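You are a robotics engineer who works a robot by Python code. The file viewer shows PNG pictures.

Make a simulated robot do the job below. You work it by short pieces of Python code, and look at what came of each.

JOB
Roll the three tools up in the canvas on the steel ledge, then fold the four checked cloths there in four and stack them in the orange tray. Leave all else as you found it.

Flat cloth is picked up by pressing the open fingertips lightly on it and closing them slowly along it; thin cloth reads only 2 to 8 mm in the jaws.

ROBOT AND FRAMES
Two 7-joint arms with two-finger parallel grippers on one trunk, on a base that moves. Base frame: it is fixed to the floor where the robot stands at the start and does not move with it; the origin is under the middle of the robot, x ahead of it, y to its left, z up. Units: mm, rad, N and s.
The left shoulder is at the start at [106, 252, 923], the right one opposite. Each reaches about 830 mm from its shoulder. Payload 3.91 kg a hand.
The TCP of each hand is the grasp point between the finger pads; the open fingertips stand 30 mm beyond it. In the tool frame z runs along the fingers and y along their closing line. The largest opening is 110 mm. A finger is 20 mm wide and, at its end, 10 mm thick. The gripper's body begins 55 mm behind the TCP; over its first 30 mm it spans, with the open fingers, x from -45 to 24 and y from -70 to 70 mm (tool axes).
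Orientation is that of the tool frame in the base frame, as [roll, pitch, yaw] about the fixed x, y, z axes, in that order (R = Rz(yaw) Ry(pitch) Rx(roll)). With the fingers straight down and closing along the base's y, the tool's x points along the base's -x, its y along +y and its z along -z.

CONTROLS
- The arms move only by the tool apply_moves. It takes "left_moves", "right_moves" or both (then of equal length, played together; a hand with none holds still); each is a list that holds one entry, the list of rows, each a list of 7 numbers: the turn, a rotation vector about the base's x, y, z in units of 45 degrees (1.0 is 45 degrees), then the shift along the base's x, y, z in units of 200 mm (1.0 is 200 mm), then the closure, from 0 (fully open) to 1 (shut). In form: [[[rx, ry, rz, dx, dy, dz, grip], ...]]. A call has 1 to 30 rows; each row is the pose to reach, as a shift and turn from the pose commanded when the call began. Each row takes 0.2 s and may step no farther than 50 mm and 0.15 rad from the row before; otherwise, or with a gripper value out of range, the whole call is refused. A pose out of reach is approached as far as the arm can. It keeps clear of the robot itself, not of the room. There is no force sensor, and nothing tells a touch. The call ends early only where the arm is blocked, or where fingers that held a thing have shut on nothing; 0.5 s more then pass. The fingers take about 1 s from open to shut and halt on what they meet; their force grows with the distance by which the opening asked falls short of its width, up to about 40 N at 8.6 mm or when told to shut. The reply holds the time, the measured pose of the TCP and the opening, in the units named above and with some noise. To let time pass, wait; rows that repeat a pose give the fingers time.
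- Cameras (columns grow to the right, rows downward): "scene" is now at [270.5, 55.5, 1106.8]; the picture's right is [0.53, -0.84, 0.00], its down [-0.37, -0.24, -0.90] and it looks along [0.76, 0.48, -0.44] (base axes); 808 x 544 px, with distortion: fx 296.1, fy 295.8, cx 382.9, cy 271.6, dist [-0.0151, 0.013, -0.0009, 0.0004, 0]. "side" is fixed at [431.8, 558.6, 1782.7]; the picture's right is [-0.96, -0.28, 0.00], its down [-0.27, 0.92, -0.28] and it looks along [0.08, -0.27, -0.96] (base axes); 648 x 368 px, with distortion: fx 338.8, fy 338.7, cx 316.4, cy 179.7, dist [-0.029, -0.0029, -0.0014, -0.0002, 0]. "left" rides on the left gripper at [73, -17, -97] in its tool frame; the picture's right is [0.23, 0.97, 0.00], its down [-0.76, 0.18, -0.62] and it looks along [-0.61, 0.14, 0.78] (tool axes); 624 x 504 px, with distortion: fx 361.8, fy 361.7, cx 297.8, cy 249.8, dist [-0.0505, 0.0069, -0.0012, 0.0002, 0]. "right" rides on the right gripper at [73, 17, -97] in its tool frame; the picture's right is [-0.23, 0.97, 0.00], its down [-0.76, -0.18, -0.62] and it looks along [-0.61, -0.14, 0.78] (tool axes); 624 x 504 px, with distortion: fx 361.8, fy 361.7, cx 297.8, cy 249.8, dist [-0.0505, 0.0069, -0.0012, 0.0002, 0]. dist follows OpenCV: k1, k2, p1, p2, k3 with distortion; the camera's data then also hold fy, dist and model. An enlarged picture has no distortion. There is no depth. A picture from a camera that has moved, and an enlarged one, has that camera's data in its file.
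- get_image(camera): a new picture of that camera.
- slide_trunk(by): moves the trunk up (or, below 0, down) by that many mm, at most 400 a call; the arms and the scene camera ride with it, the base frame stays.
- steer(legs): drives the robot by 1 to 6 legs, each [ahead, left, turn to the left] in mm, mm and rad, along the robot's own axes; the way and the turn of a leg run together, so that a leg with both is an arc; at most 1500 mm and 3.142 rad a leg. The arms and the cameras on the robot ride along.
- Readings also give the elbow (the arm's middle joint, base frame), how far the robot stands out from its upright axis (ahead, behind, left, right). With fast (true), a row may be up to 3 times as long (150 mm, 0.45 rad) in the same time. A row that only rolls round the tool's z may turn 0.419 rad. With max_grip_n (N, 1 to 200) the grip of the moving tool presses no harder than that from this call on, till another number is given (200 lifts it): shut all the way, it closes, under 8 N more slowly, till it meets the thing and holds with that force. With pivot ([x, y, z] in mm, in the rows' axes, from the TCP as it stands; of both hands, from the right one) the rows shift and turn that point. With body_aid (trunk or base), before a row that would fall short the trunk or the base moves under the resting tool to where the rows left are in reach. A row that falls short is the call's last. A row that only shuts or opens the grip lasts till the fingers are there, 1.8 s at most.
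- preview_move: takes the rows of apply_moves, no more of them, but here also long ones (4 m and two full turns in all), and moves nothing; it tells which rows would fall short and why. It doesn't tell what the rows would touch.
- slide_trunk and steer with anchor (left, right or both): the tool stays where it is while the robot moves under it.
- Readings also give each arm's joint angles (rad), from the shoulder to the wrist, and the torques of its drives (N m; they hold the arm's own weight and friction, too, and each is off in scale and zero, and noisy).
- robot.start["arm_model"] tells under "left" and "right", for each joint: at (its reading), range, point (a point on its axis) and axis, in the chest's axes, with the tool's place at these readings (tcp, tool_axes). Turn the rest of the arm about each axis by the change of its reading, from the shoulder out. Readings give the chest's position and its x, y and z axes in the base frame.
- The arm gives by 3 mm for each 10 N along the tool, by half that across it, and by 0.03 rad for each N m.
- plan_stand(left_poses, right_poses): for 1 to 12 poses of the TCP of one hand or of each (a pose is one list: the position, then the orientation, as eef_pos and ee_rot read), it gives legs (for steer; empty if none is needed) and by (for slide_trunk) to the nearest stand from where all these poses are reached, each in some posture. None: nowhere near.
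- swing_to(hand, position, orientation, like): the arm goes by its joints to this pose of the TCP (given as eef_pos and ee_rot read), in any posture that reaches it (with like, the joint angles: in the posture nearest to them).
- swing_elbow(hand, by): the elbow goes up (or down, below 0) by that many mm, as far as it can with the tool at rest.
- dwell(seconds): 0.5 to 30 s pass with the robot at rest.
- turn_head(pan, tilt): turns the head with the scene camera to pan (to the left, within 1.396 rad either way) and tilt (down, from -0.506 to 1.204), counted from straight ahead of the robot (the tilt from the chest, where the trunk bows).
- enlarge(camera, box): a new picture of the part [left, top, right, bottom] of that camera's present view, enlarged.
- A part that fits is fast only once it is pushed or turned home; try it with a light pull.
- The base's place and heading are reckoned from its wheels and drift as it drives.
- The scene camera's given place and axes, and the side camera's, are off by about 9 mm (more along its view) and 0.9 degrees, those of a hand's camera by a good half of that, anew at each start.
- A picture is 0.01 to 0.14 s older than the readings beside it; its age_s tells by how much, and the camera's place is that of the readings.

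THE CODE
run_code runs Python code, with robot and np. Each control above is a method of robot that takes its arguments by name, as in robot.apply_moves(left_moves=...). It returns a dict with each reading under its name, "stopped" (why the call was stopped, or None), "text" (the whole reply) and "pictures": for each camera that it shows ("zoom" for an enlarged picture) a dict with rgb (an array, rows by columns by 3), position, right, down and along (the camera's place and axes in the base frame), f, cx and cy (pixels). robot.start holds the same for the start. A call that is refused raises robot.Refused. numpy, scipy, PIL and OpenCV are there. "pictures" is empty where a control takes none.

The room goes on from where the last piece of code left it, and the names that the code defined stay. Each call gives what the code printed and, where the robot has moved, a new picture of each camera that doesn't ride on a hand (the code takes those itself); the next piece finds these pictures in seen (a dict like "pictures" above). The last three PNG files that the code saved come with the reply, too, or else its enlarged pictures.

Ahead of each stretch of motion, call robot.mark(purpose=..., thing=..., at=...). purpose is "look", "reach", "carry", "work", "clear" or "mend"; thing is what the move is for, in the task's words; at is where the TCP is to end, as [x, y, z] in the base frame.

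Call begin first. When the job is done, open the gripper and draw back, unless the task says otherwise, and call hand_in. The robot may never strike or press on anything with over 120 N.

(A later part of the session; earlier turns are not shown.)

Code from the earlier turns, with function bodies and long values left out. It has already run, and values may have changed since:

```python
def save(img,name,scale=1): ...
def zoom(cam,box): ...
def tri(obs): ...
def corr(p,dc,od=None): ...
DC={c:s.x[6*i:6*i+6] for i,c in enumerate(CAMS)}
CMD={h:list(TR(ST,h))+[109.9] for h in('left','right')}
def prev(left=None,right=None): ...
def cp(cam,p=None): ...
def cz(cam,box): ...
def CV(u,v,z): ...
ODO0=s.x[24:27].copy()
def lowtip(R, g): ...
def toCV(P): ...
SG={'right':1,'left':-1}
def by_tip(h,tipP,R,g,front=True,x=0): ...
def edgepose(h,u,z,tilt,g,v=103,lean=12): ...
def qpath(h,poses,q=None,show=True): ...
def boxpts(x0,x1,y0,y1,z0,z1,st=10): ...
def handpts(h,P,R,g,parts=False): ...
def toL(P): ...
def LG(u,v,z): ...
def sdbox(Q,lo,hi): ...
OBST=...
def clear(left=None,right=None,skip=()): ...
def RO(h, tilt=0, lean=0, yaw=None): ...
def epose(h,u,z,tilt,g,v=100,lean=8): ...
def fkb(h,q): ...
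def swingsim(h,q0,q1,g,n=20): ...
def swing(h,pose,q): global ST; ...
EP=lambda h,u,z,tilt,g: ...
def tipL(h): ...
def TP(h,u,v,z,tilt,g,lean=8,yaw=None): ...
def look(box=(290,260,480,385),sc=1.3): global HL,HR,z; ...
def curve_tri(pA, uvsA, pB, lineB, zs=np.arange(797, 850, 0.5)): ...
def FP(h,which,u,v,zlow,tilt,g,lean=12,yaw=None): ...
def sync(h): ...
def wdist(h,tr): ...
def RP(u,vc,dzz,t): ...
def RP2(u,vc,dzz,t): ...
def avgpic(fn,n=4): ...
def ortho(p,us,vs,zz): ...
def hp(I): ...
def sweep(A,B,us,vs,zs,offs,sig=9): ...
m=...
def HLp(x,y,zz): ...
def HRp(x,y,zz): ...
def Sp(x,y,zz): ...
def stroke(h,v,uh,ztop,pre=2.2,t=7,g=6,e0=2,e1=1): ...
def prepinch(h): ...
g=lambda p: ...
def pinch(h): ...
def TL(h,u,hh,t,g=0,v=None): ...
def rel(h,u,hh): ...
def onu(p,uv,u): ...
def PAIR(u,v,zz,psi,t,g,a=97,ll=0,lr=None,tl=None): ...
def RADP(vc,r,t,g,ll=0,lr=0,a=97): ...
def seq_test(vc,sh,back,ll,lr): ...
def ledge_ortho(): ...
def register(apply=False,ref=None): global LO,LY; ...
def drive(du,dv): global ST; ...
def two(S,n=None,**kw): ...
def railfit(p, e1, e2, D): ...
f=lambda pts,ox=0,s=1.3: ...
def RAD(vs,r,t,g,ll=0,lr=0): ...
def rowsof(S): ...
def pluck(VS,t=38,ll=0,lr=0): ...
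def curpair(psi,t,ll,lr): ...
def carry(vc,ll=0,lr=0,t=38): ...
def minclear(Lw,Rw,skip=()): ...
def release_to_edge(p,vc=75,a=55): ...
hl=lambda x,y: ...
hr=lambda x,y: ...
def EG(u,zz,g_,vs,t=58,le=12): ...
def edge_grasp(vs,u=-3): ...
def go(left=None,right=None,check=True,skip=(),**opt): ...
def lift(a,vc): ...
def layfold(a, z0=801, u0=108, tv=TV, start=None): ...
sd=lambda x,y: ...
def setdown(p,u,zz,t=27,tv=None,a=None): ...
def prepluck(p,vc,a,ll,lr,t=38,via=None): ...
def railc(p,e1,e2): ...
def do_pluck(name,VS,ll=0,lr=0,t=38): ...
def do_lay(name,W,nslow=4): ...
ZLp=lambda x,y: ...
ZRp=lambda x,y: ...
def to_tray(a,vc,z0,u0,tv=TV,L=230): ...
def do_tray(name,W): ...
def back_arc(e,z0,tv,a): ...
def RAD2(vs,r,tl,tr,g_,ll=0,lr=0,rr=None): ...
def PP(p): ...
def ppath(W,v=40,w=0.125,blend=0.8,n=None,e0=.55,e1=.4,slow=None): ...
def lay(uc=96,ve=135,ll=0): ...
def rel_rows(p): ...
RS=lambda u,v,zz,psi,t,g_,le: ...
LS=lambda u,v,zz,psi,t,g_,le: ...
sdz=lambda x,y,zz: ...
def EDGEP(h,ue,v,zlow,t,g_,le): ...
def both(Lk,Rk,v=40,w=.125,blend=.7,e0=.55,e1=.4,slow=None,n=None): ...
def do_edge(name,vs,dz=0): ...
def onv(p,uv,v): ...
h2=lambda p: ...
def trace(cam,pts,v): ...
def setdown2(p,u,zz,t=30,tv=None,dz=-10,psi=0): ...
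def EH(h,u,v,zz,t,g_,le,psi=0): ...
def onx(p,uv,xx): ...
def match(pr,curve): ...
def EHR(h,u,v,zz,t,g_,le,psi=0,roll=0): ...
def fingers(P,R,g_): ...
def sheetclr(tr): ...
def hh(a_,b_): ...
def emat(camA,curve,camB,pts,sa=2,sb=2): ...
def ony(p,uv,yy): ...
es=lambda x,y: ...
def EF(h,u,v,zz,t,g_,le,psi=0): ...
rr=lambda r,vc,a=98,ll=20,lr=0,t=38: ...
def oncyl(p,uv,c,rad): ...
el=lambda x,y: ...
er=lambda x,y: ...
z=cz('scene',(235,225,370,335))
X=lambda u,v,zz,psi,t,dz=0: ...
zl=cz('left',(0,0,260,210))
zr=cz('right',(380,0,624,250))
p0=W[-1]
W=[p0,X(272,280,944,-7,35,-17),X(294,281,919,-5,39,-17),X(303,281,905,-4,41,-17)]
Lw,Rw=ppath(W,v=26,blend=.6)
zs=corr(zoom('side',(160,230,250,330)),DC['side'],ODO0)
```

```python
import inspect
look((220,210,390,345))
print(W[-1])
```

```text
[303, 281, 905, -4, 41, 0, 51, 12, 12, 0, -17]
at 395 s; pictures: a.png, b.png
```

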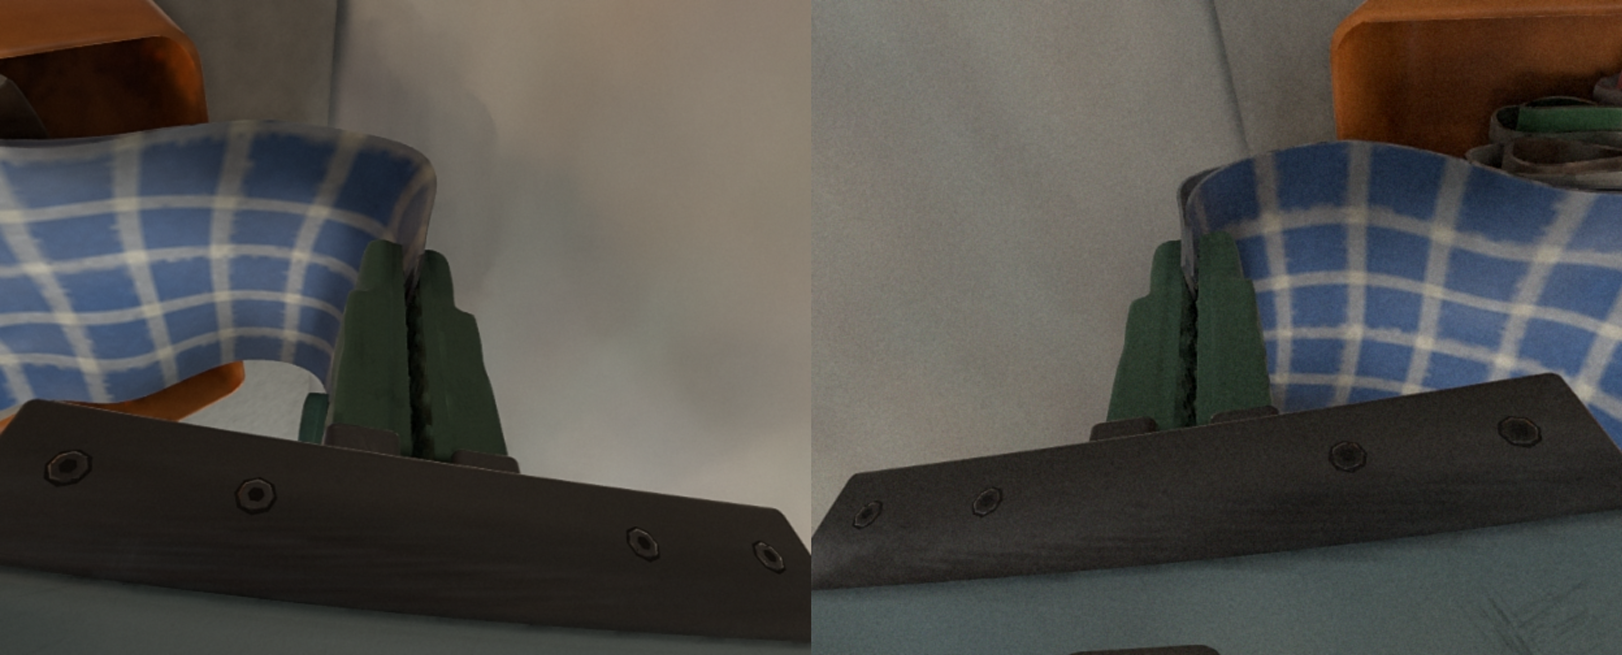

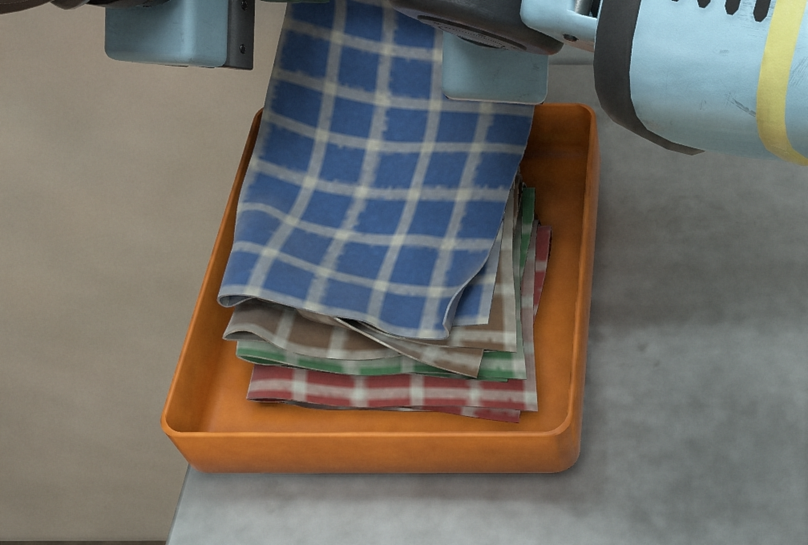

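```python
z2=cz('scene',(255,255,345,320));save(z2['rgb'],'c.png',1.6)
s2=corr(zoom('side',(170,230,260,330)),DC['side'],ODO0);save(s2['rgb'],'d.png',1.6)
print(z2['rgb'].shape,s2['rgb'].shape, toL(np.array(z2['position'])), toL(np.array(s2['position'])))
```

```text
(545, 808, 3) (372, 648, 3) [[-207.52  112.21 1355.5 ]] [[-114.56  221.8  1778.12]]
at 395 s; pictures: c.png, d.png
```

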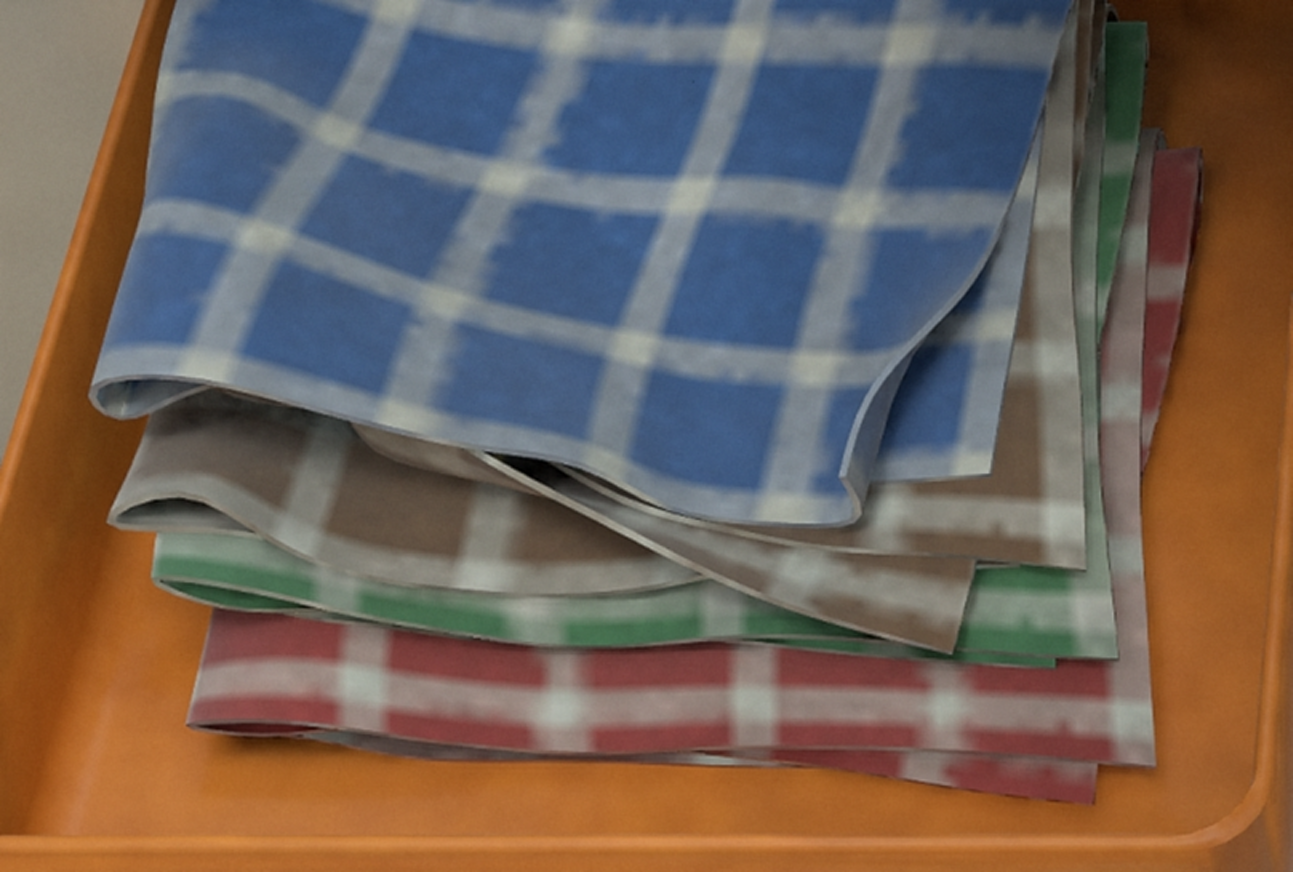

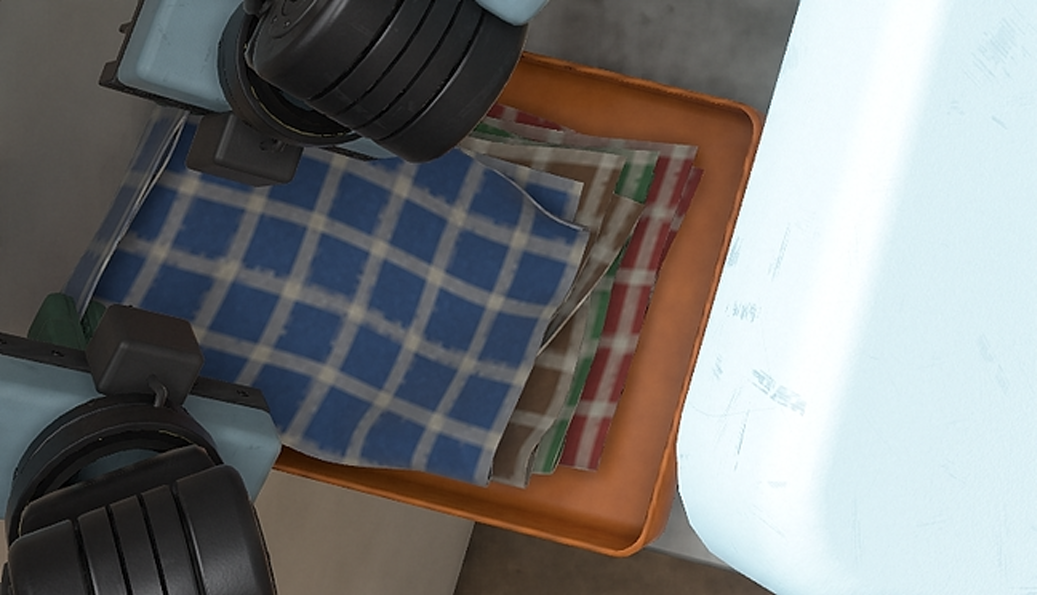

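```python
zl=cz('left',(0,0,190,150));zr=cz('right',(400,0,624,180))
save(np.hstack([zl['rgb'],zr['rgb']]),'a.png',1.3)
k=1.6
def T2(a,b): 
    x,e=tri([(z2,(a[0]/k,a[1]/k)),(s2,(b[0]/k,b[1]/k))]);return (toL(x)[0]+[-7,0,17]).round(0),np.round(e,1)
for n,a,b in [('blue L',(92,395),(487,486)),('blue R in',(843,478),(588,229)),('blue R out',(991,473),(583,183)),('brown R top',(1085,568),(620,155)),('brown R 2',(951,652),(645,204)),('brown L bot',(108,520),(528,487)),('green L',(155,578),(553,473)),('red L',(188,724),(597,469)),('red R',(1155,766),(697,146)),('brown edge hidden',(490,455),(538,356))]:
    print(n,*T2(a,b))
```

```text
blue L [132. 369. 860.] [0.5 0.5]
blue R in [124. 254. 848.] [1. 1.]
blue R out [137. 235. 829.] [0.8 0.8]
brown R top [126. 219. 818.] [0. 0.]
brown R 2 [107. 238. 824.] [0.4 0.4]
brown L bot [117. 367. 847.] [0.5 0.5]
green L [109. 360. 842.] [0.7 0.7]
red L [ 94. 357. 823.] [0.2 0.2]
red R [ 93. 206. 811.] [0.6 0.6]
brown edge hidden [131. 313. 842.] [1.6 1.6]
at 395 s; pictures: a.png
```

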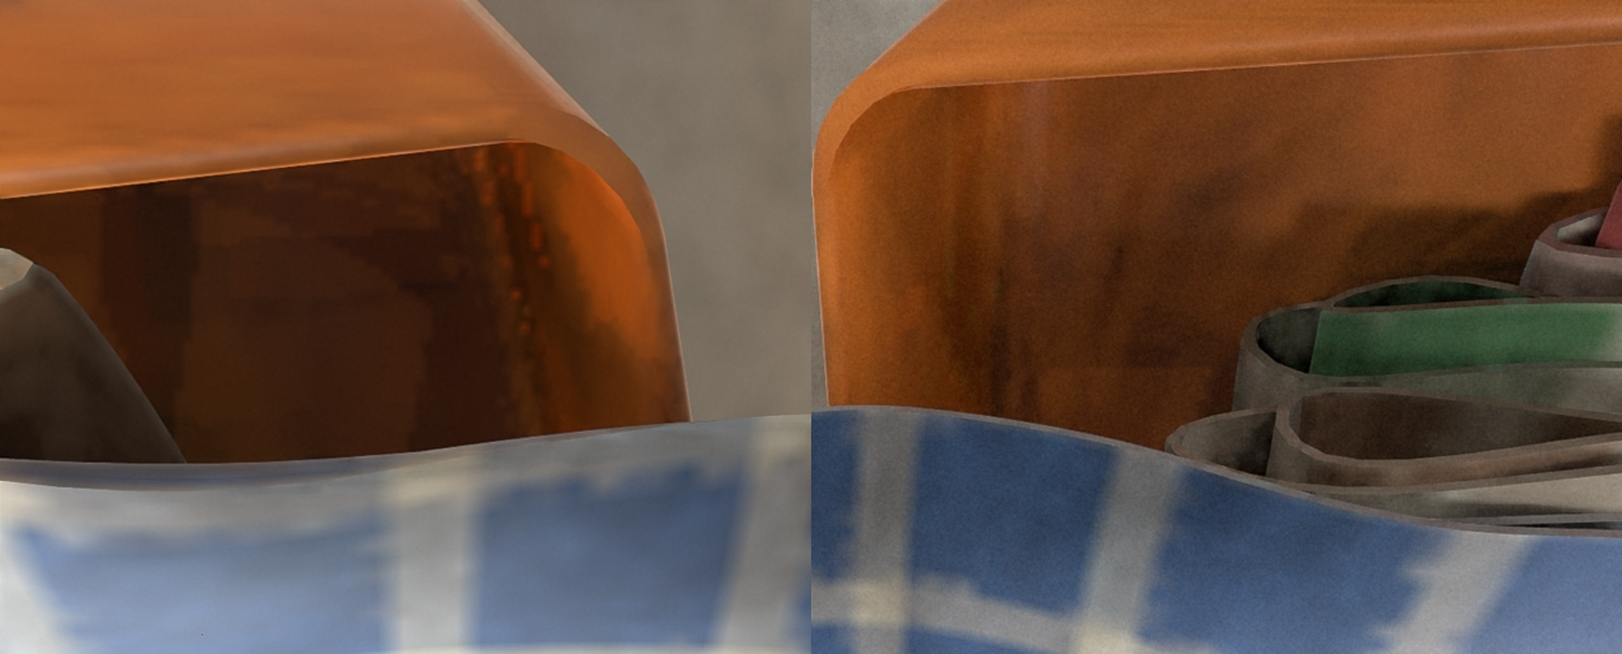

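```python
for v in (345,355,365): print('L',v,[onv(zl,(x/1.3,y/1.3),v).round(0) for x,y in [(33,263),(0,250),(185,462)]])
for v in (215,225,235): print('R',v,[onv(zr,((x-811.2)/1.3,y/1.3),v).round(0) for x,y in [(1168,440),(1277,415),(1245,340),(1322,303)]])
print(toL(np.array(zl['position'])),toL(np.array(zr['position'])))
zl=cz('left',(0,40,80,130));save(np.clip(zl['rgb']*2.0,0,255).astype('uint8'),'a.png',1.3)
z3=cz('scene',(250,235,310,300));save(z3['rgb'],'c.png',1.5)
s3=corr(zoom('side',(195,280,235,320)),DC['side'],ODO0);save(s3['rgb'],'d.png',1.6)
```

```text
L 345 [array([234., 345., 789.]), array([232., 345., 785.]), array([237., 345., 827.])]
L 355 [array([233., 355., 809.]), array([231., 355., 806.]), array([236., 355., 843.])]
L 365 [array([233., 365., 830.]), array([231., 365., 827.]), array([235., 365., 860.])]
R 215 [array([240., 215., 848.]), array([232., 215., 842.]), array([239., 215., 828.]), array([234., 215., 820.])]
R 225 [array([244., 225., 832.]), array([235., 225., 825.]), array([243., 225., 810.]), array([238., 225., 801.])]
R 235 [array([248., 235., 817.]), array([239., 235., 809.]), array([247., 235., 793.]), array([241., 235., 782.])]
[[228.32 436.1  975.14]] [[207.13 137.03 967.94]]
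at 395 s; pictures: a.png, c.png, d.png
```

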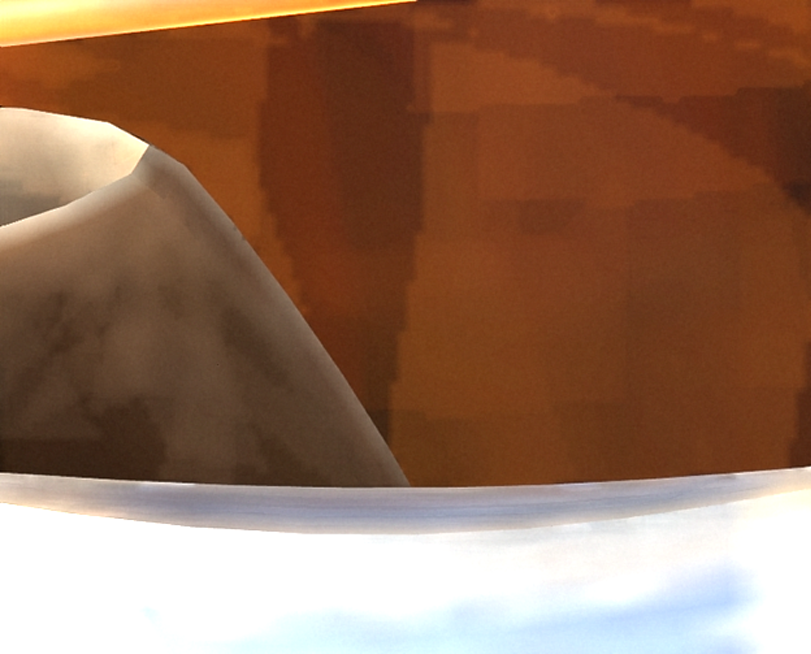

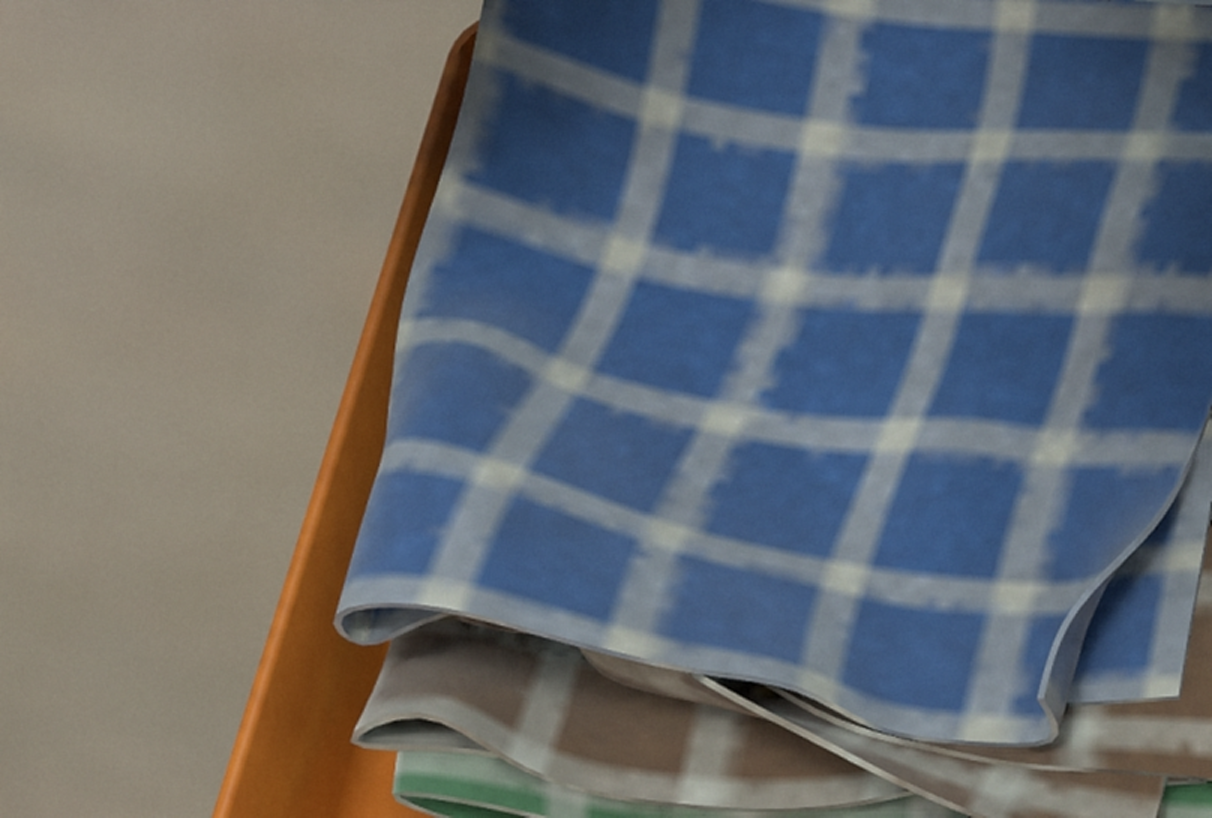

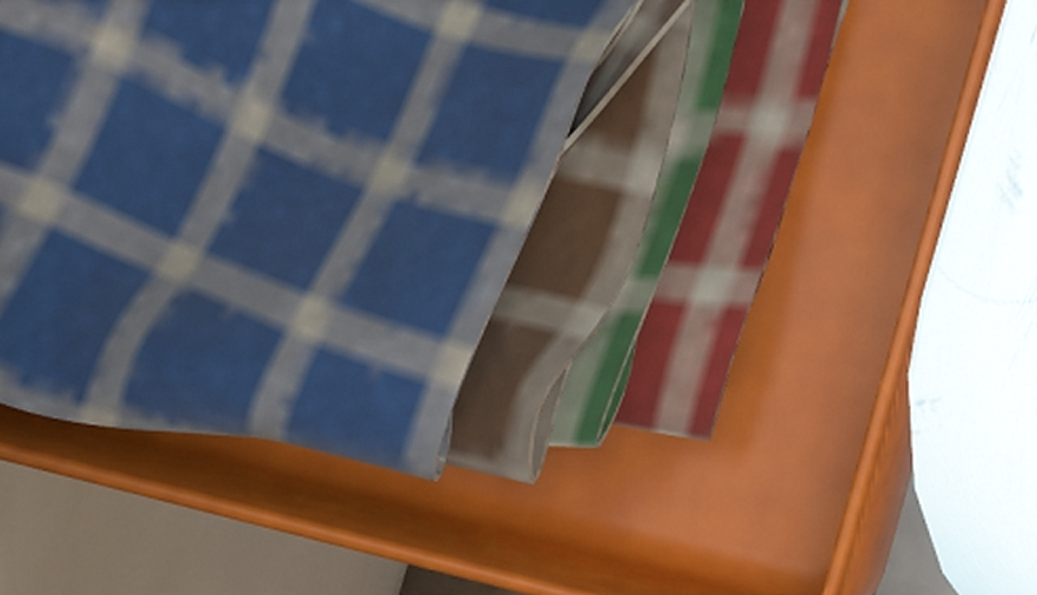

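```python
W=[W[-1],X(272,281,965,-5,35,-16),X(225,281,1022,-6,27,-13),X(175,281,1062,-6,18,-10),X(145,281,1090,-6,11,-6),X(128,281,1108,-6,8,-4)]
Lw,Rw=ppath(W,v=36)
print(len(Lw),wdist('left',Lw),wdist('right',Rw));m=minclear(Lw,Rw)
robot.mark(purpose='mend',thing='blue checked cloth, lifted off the turned-over corner of the brown cloth',at=[float(x) for x in Rw[-1][0]])
if m>8: r=go(Lw,Rw,check=False)
look((220,190,390,345))
s2=corr(zoom('side',(170,230,260,330)),DC['side'],ODO0);save(s2['rgb'],'d.png',1.6)
```

```text
Traceback (most recent call last):
  File "code233", line 2, in <module>
    Lw,Rw=ppath(W,v=36)
          ~~~~~^^^^^^^^
  File "code146", line 5, in ppath
    W=np.array([list(p)+[0]*(11-len(p)) for p in W],float);K=[PP(p) for p in W]
ValueError: setting an array element with a sequence. The requested array has an inhomogeneous shape after 2 dimensions. The detected shape was (6, 11) + inhomogeneous part.
at 395 s; pictures: none, as the robot has not moved
```

```python
X=lambda u,v,zz,psi,t,dz:[u,v,zz,psi,t,0,51,12,12,0,dz]
W=[X(303,281,905,-4,41,-17),X(272,281,965,-5,35,-16),X(225,281,1022,-6,27,-13),X(175,281,1062,-6,18,-10),X(145,281,1090,-6,11,-6),X(128,281,1108,-6,8,-4)]
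print(tipL('left'),tipL('right'),CMD['left'][2],CMD['right'][2],[np.linalg.norm(PP(W[0])[h][0]-CMD[h][0]) for h in SG])
Lw,Rw=ppath(W,v=36)
print(len(Lw),wdist('left',Lw),wdist('right',Rw));m=minclear(Lw,Rw)
robot.mark(purpose='mend',thing='blue checked cloth, lifted off the turned-over corner of the brown cloth',at=[float(x) for x in Rw[-1][0]])
if m>8: r=go(Lw,Rw,check=False)
look((220,190,390,345))
s2=corr(zoom('side',(170,230,260,330)),DC['side'],ODO0);save(s2['rgb'],'d.png',1.6)
```

```text
[306.56 331.88 913.5 ] [299.44 230.12 896.5 ] 0.0 0.0 [np.float64(0.0), np.float64(0.0)]
9 [481. 469. 459. 449. 442. 436. 435. 436. 436.] [578. 567. 556. 546. 538. 532. 530. 531. 531.]
clearance: {'hh': (42.6, 8)}
PREVIEW every row is in reach
t=397.1 left pos [ 662.   683.5 1138. ] err [-0.31  1.01 -1.06] rot err [-0.3 -0.1 -0.1] gap 2.6 q [ 2.32  0.91 -1.66  1.84  1.89 -1.46 -0.74] elbow [422.9, 940.9, 1270.1] F [ 6.3 -0.1 26.2]
t=397.1 right pos [ 658.3  569.8 1134.7] err [ 0.36  1.7  -0.36] rot err [ 0.3 -0.1  0.2] gap 2.6 q [ 1.94 -0.07 -1.16  1.39  1.36 -1.75 -0.1 ] elbow [579.0, 249.9, 1200.2] F [ 7.7  5.9 36.7]
at 399 s; pictures: scene, side, a.png, b.png, d.png
```

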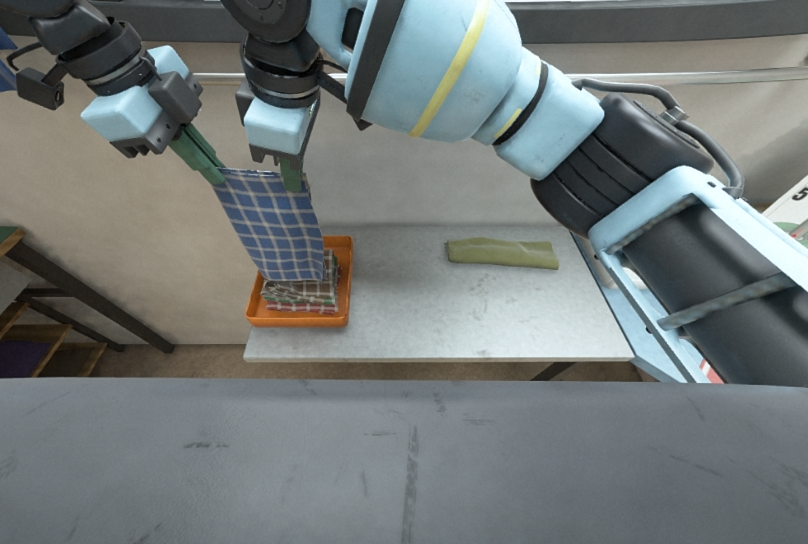

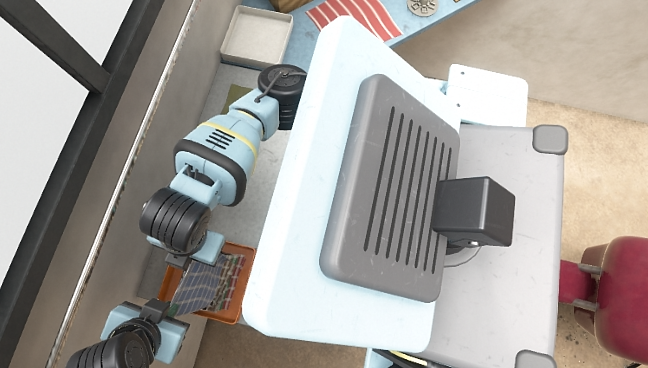

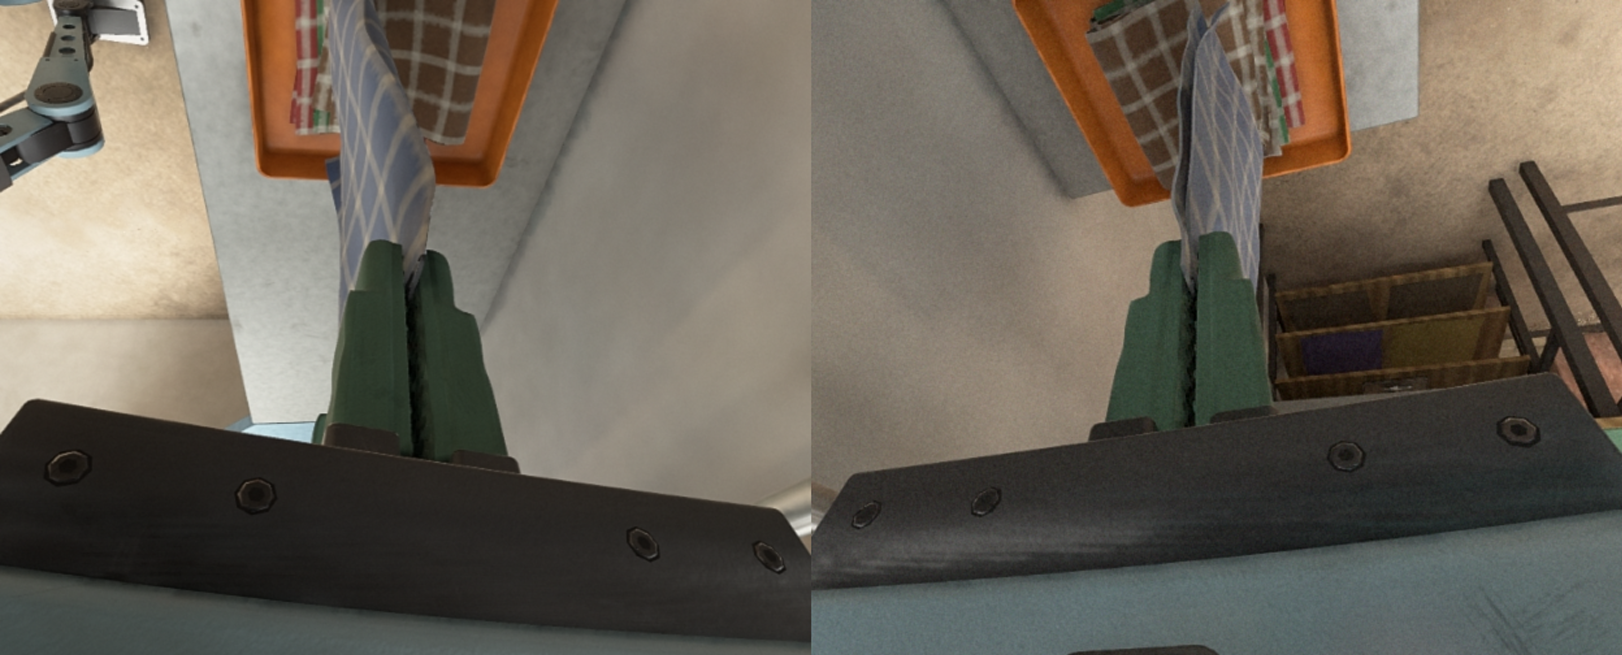

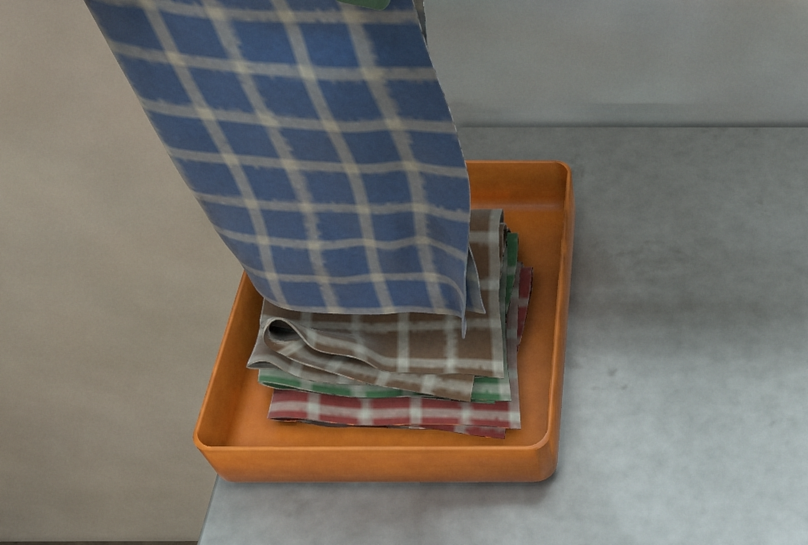

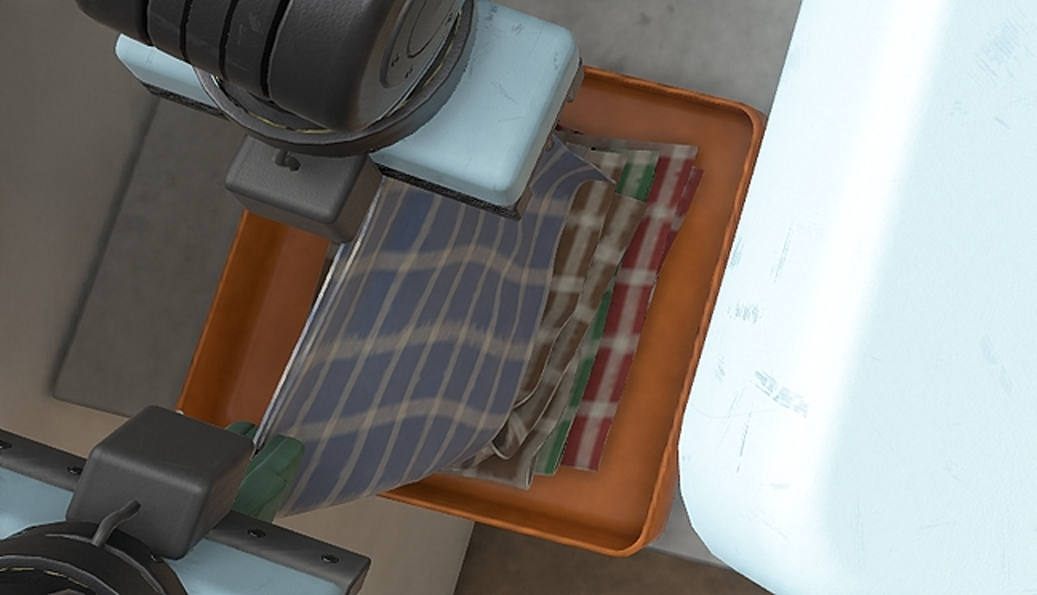

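```python
z2=cz('scene',(250,255,345,320));save(z2['rgb'],'c.png',1.6)
s2=corr(zoom('side',(190,245,255,320)),DC['side'],ODO0);save(s2['rgb'],'d.png',1.9)
zl=cz('left',(190,0,400,170));zr=cz('right',(190,0,400,170))
save(np.hstack([zl['rgb'],zr['rgb']]),'a.png',1.3)
```

```text
at 399 s; pictures: c.png, d.png, a.png
```

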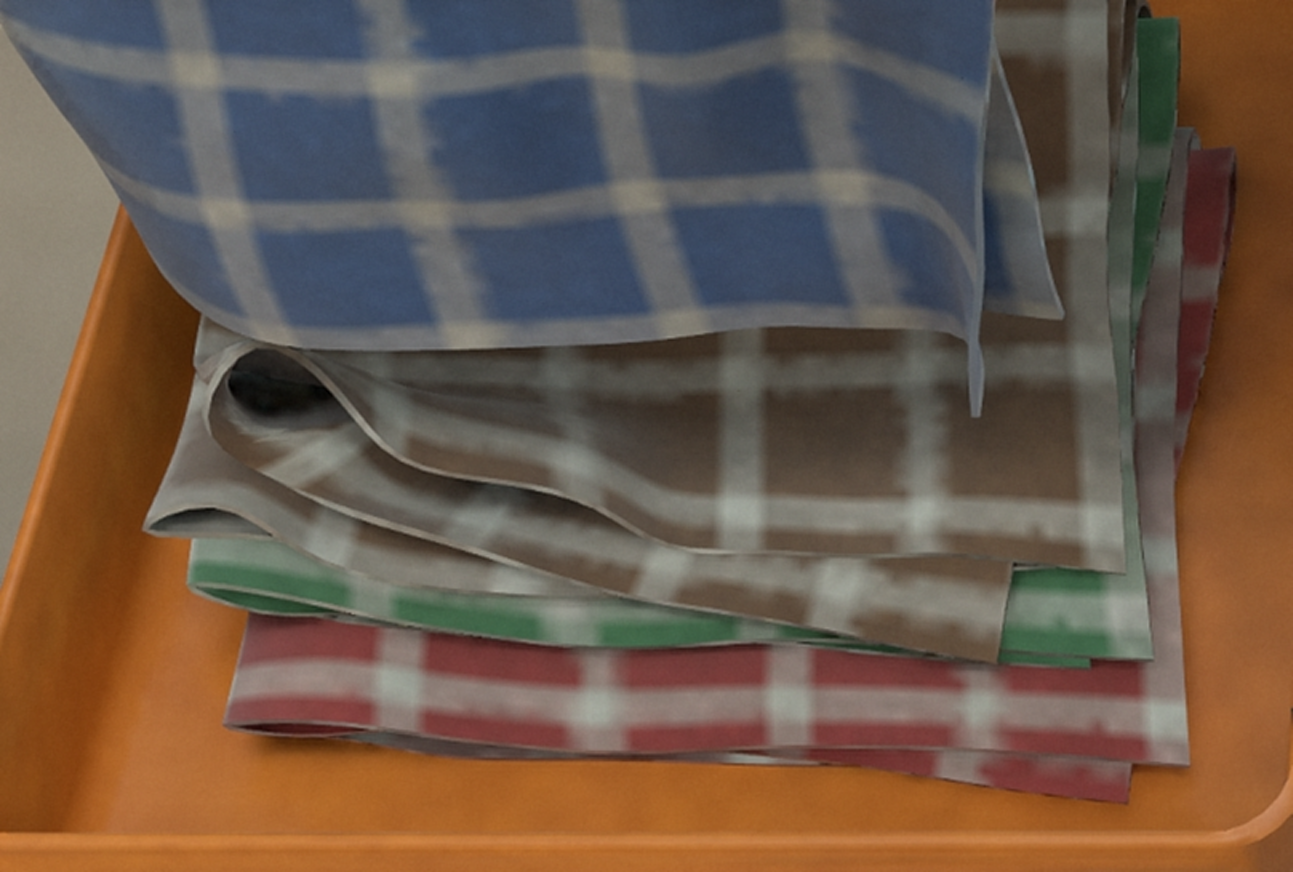

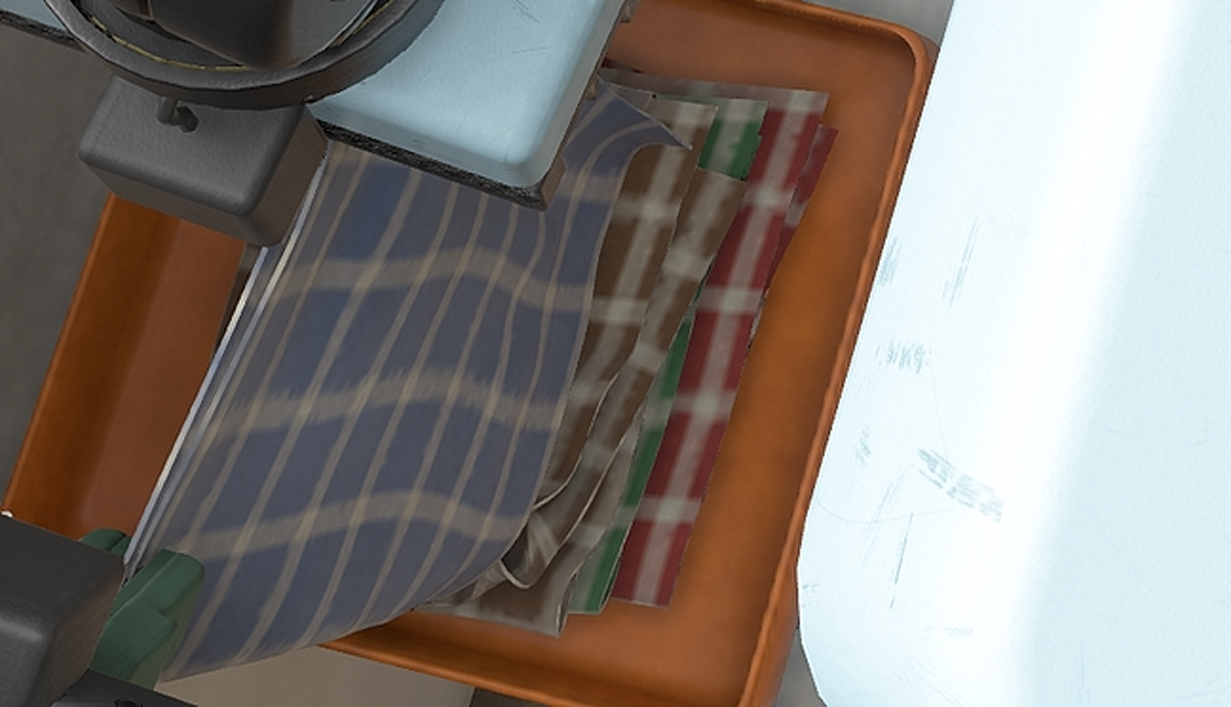

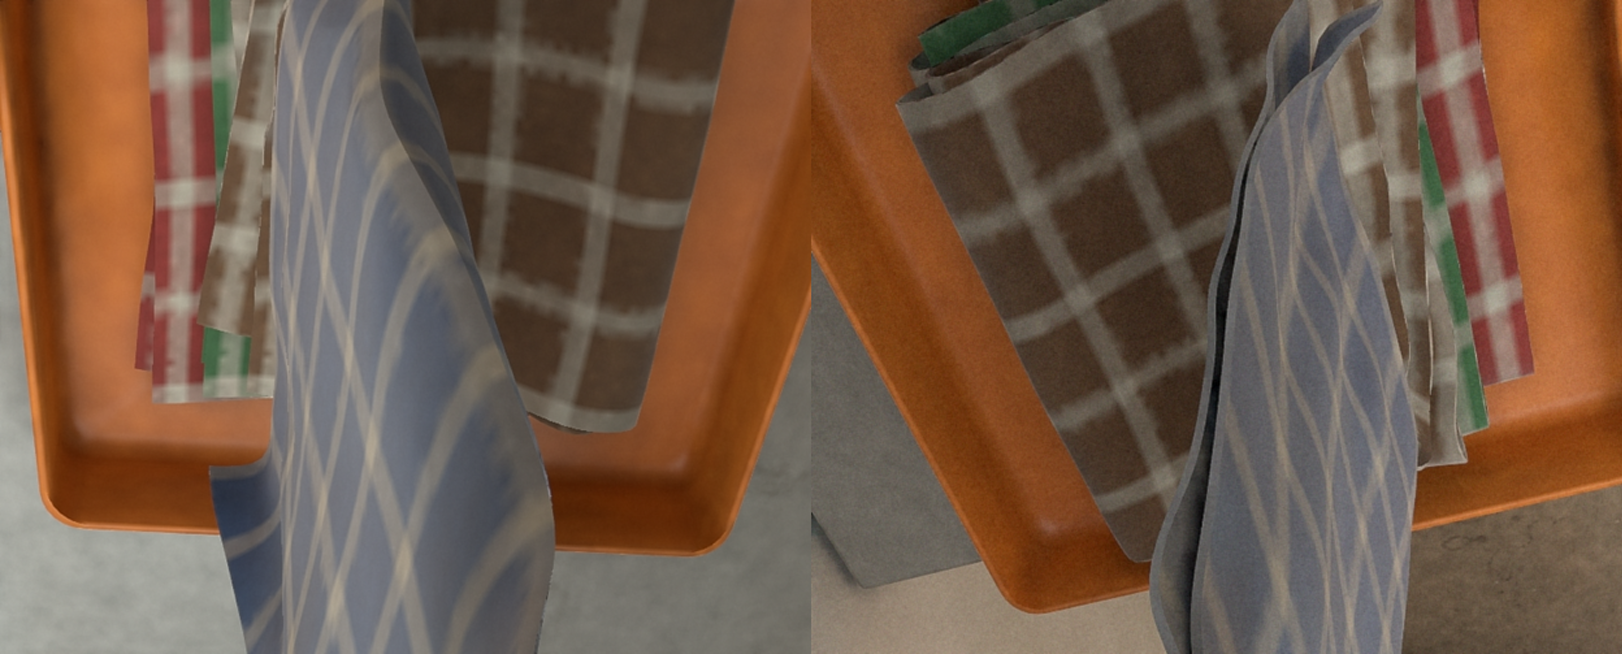

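```python
def T2(a_,b_,ka=1.6,kb=1.9): 
    x,e=tri([(z2,(a_[0]/ka,a_[1]/ka)),(s2,(b_[0]/kb,b_[1]/kb))]);return (toL(x)[0]+[-7,0,17]).round(0),np.round(e,1)
for n,a_,b_ in [('loop top',(250,346),(502,568)),('loop left',(208,415),(527,587)),('blue tip',(978,415),(690,147)),('blue mid',(680,337),(578,305)),('blue mid2',(465,347),(553,418)),('blue mid3',(280,343),(520,525)),('brown R',(1125,572),(718,103)),('brown R2',(998,662),(748,181))]:
    print(n,*T2(a_,b_))
print(OBST)
print([j['range'] for j in robot.start['arm_model']['right']['joints']] if 'joints' in robot.start['arm_model']['right'] else robot.start['arm_model']['right'])
for t in (-5,-12,-20):
    Wt=[X(128,281,1108,-6,8,-4),X(41,285,900,0,15,-25),X(117,285,920,0,0,-22),X(205,285,868,0,t,-15)]
    Lw,Rw=ppath(Wt,v=40);print(t,wdist('left',Lw)[-1],wdist('right',Rw)[-1]);minclear(Lw,Rw);prev(Lw,Rw)
```

```text
loop top [133. 350. 869.] [2.6 2.6]
loop left [126. 355. 863.] [1.1 1.1]
blue tip [110. 230. 886.] [0.9 0.9]
blue mid [130. 279. 878.] [0.6 0.6]
blue mid2 [127. 310. 881.] [0.1 0.1]
blue mid3 [127. 338. 881.] [0.3 0.3]
brown R [121. 217. 825.] [0.2 0.2]
brown R2 [107. 237. 820.] [0.5 0.5]
{'ledge': ([0, -383, 772], [356, 382, 797]), 'wall': ([356, -900, 0], [500, 900, 2000]), 'trayR': ([58, 180, 797], [284, 186, 841]), 'trayL': ([58, 376, 797], [284, 382, 841]), 'trayN': ([56, 180, 797], [63, 382, 841]), 'trayF': ([278, 180, 797], [284, 382, 841]), 'rail': ([262, -600, 1168], [282, 600, 1187]), 'white': ([165, -620, 797], [360, -392, 850])}
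{'at': [2.76757, 0.49934, -1.45107, 1.78163, -1.05418, 1.81305, -1.76819], 'range': [[-1.15192, 2.96706], [-0.40143, 2.56563], [-2.56563, 2.56563], [0.03491, 2.51327], [-2.86234, 2.86234], [-2.00713, 2.00713], [-3.00197, 3.00197]], 'point': [[20.0, -182.0, 0.0], [20.0, -252.0, 0.0], [52.0, -299.8, 81.6], [128.6, -385.2, 286.6], [137.8, -300.1, 343.5], [136.6, -101.2, 407.1], [171.9, -101.3, 365.0]], 'axis': [[0.0, -1.0, 0.0], [0.9309, 0.0, -0.3654], [0.3208, -0.4788, 0.8172], [-0.9451, -0.1048, 0.3095], [-0.0059, 0.9525, 0.3044], [-0.7509, 0.1968, -0.6304], [0.6425, -0.003, -0.7662]], 'slides': [False, False, False, False, False, False, False], 'tcp': [258.7, -101.7, 261.5], 'tool_axes': [[-0.7662, 0.0006, -0.6426], [0.0024, 1.0, -0.0019], [0.6425, -0.003, -0.7662]]}
-5 539.0 636.0
clearance: {'hh': (42.9, 0)}
PREVIEW every row is in reach
-12 566.0 659.0
clearance: {'hh': (42.9, 0)}
PREVIEW right hand would fall short: row 11, 12 (row 11: the arm would meet the robot's body; short by 7.0 mm and 0.017 rad; the last pose is in reach with the trunk moved by -100.0 mm; with body_aid the robot looks for a place from which the rows are in reach)
-20 596.0 685.0
clearance: {'hh': (42.8, 0)}
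PREVIEW right hand would fall short: row 12, 13 (row 12: the arm would meet the robot's body; short by 24.0 mm and 0.07 rad; no clear posture reaches the last pose from here; it does with the base 71.0 mm ahead and 71.0 to the left; it does with the tool turned by [0.349, -0.332, -0.192] rad about the base axes; with body_aid the robot looks for a place from which the rows are in reach)
at 399 s; pictures: scene, side
```

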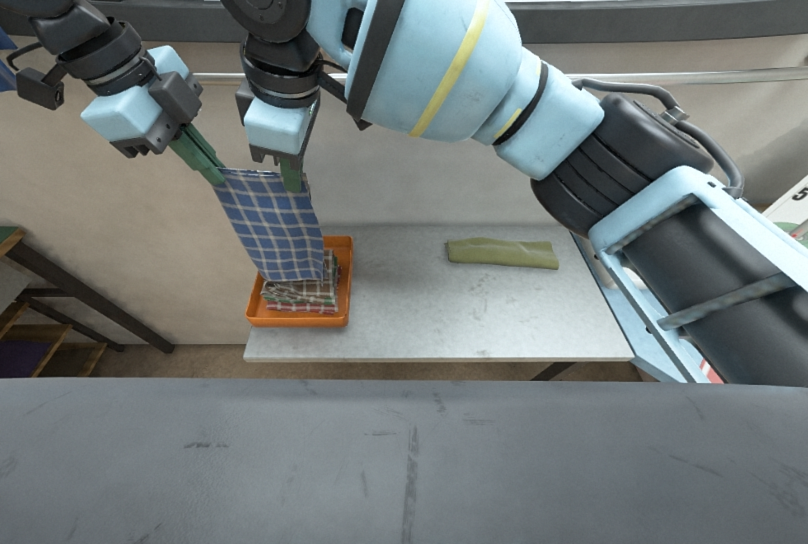

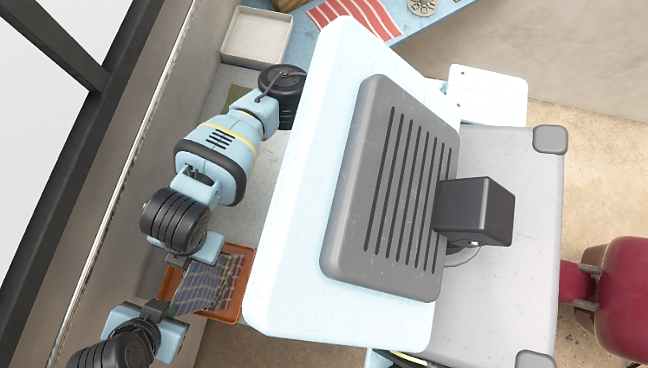

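```python
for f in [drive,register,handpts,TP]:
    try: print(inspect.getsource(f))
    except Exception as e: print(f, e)
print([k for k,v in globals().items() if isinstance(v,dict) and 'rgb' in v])
P0=robot.start['pictures']
save(P0['scene']['rgb'],'a.png',1.4);save(P0['side']['rgb'],'b.png',1.8)
save(cp('right')['rgb'],'c.png',1.5)
```

```text
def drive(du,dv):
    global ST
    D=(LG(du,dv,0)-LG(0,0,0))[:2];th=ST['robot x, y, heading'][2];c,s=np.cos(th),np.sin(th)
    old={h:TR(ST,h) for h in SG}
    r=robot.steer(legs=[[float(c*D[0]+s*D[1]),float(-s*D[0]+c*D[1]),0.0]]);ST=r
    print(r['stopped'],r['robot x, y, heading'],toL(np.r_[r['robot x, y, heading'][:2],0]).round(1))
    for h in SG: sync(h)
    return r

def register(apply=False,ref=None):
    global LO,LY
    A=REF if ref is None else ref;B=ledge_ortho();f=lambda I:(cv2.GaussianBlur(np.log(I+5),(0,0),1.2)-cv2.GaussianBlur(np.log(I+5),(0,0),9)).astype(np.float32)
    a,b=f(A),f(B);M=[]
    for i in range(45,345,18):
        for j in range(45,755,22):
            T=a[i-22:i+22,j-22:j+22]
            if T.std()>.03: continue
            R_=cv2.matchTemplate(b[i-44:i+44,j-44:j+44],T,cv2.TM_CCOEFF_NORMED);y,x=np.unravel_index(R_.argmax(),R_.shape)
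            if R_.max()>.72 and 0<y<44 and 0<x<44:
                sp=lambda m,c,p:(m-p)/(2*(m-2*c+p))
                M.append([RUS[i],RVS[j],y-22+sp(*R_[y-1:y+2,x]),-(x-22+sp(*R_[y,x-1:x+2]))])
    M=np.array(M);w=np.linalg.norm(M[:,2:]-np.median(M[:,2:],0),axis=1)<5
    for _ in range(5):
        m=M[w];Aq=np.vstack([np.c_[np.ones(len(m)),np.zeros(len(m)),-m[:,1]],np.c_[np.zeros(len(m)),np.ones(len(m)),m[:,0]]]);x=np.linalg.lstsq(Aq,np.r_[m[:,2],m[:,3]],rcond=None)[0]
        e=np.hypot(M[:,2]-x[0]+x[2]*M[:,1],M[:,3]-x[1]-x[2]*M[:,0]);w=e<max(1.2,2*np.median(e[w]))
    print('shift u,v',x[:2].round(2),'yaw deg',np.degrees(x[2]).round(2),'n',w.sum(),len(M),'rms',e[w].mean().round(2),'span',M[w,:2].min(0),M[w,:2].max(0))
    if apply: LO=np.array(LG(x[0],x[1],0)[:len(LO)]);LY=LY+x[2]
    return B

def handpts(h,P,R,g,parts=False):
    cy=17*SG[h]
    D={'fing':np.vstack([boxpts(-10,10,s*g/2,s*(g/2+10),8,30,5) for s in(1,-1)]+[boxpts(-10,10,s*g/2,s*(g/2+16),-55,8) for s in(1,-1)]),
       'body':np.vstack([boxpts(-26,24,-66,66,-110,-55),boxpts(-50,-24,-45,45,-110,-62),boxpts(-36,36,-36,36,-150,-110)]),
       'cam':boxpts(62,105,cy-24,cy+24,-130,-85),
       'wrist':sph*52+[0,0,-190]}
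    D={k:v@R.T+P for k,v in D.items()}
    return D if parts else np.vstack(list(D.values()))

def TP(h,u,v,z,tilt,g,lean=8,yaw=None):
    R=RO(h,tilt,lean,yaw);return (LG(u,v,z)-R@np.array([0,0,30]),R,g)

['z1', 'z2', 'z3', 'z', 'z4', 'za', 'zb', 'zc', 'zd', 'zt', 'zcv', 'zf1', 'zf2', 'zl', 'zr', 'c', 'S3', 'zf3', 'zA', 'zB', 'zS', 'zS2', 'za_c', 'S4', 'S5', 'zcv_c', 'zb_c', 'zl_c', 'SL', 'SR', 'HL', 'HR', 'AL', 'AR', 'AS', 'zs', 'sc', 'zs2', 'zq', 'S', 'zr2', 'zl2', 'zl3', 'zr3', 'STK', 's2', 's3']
at 399 s; pictures: a.png, b.png, c.png
```

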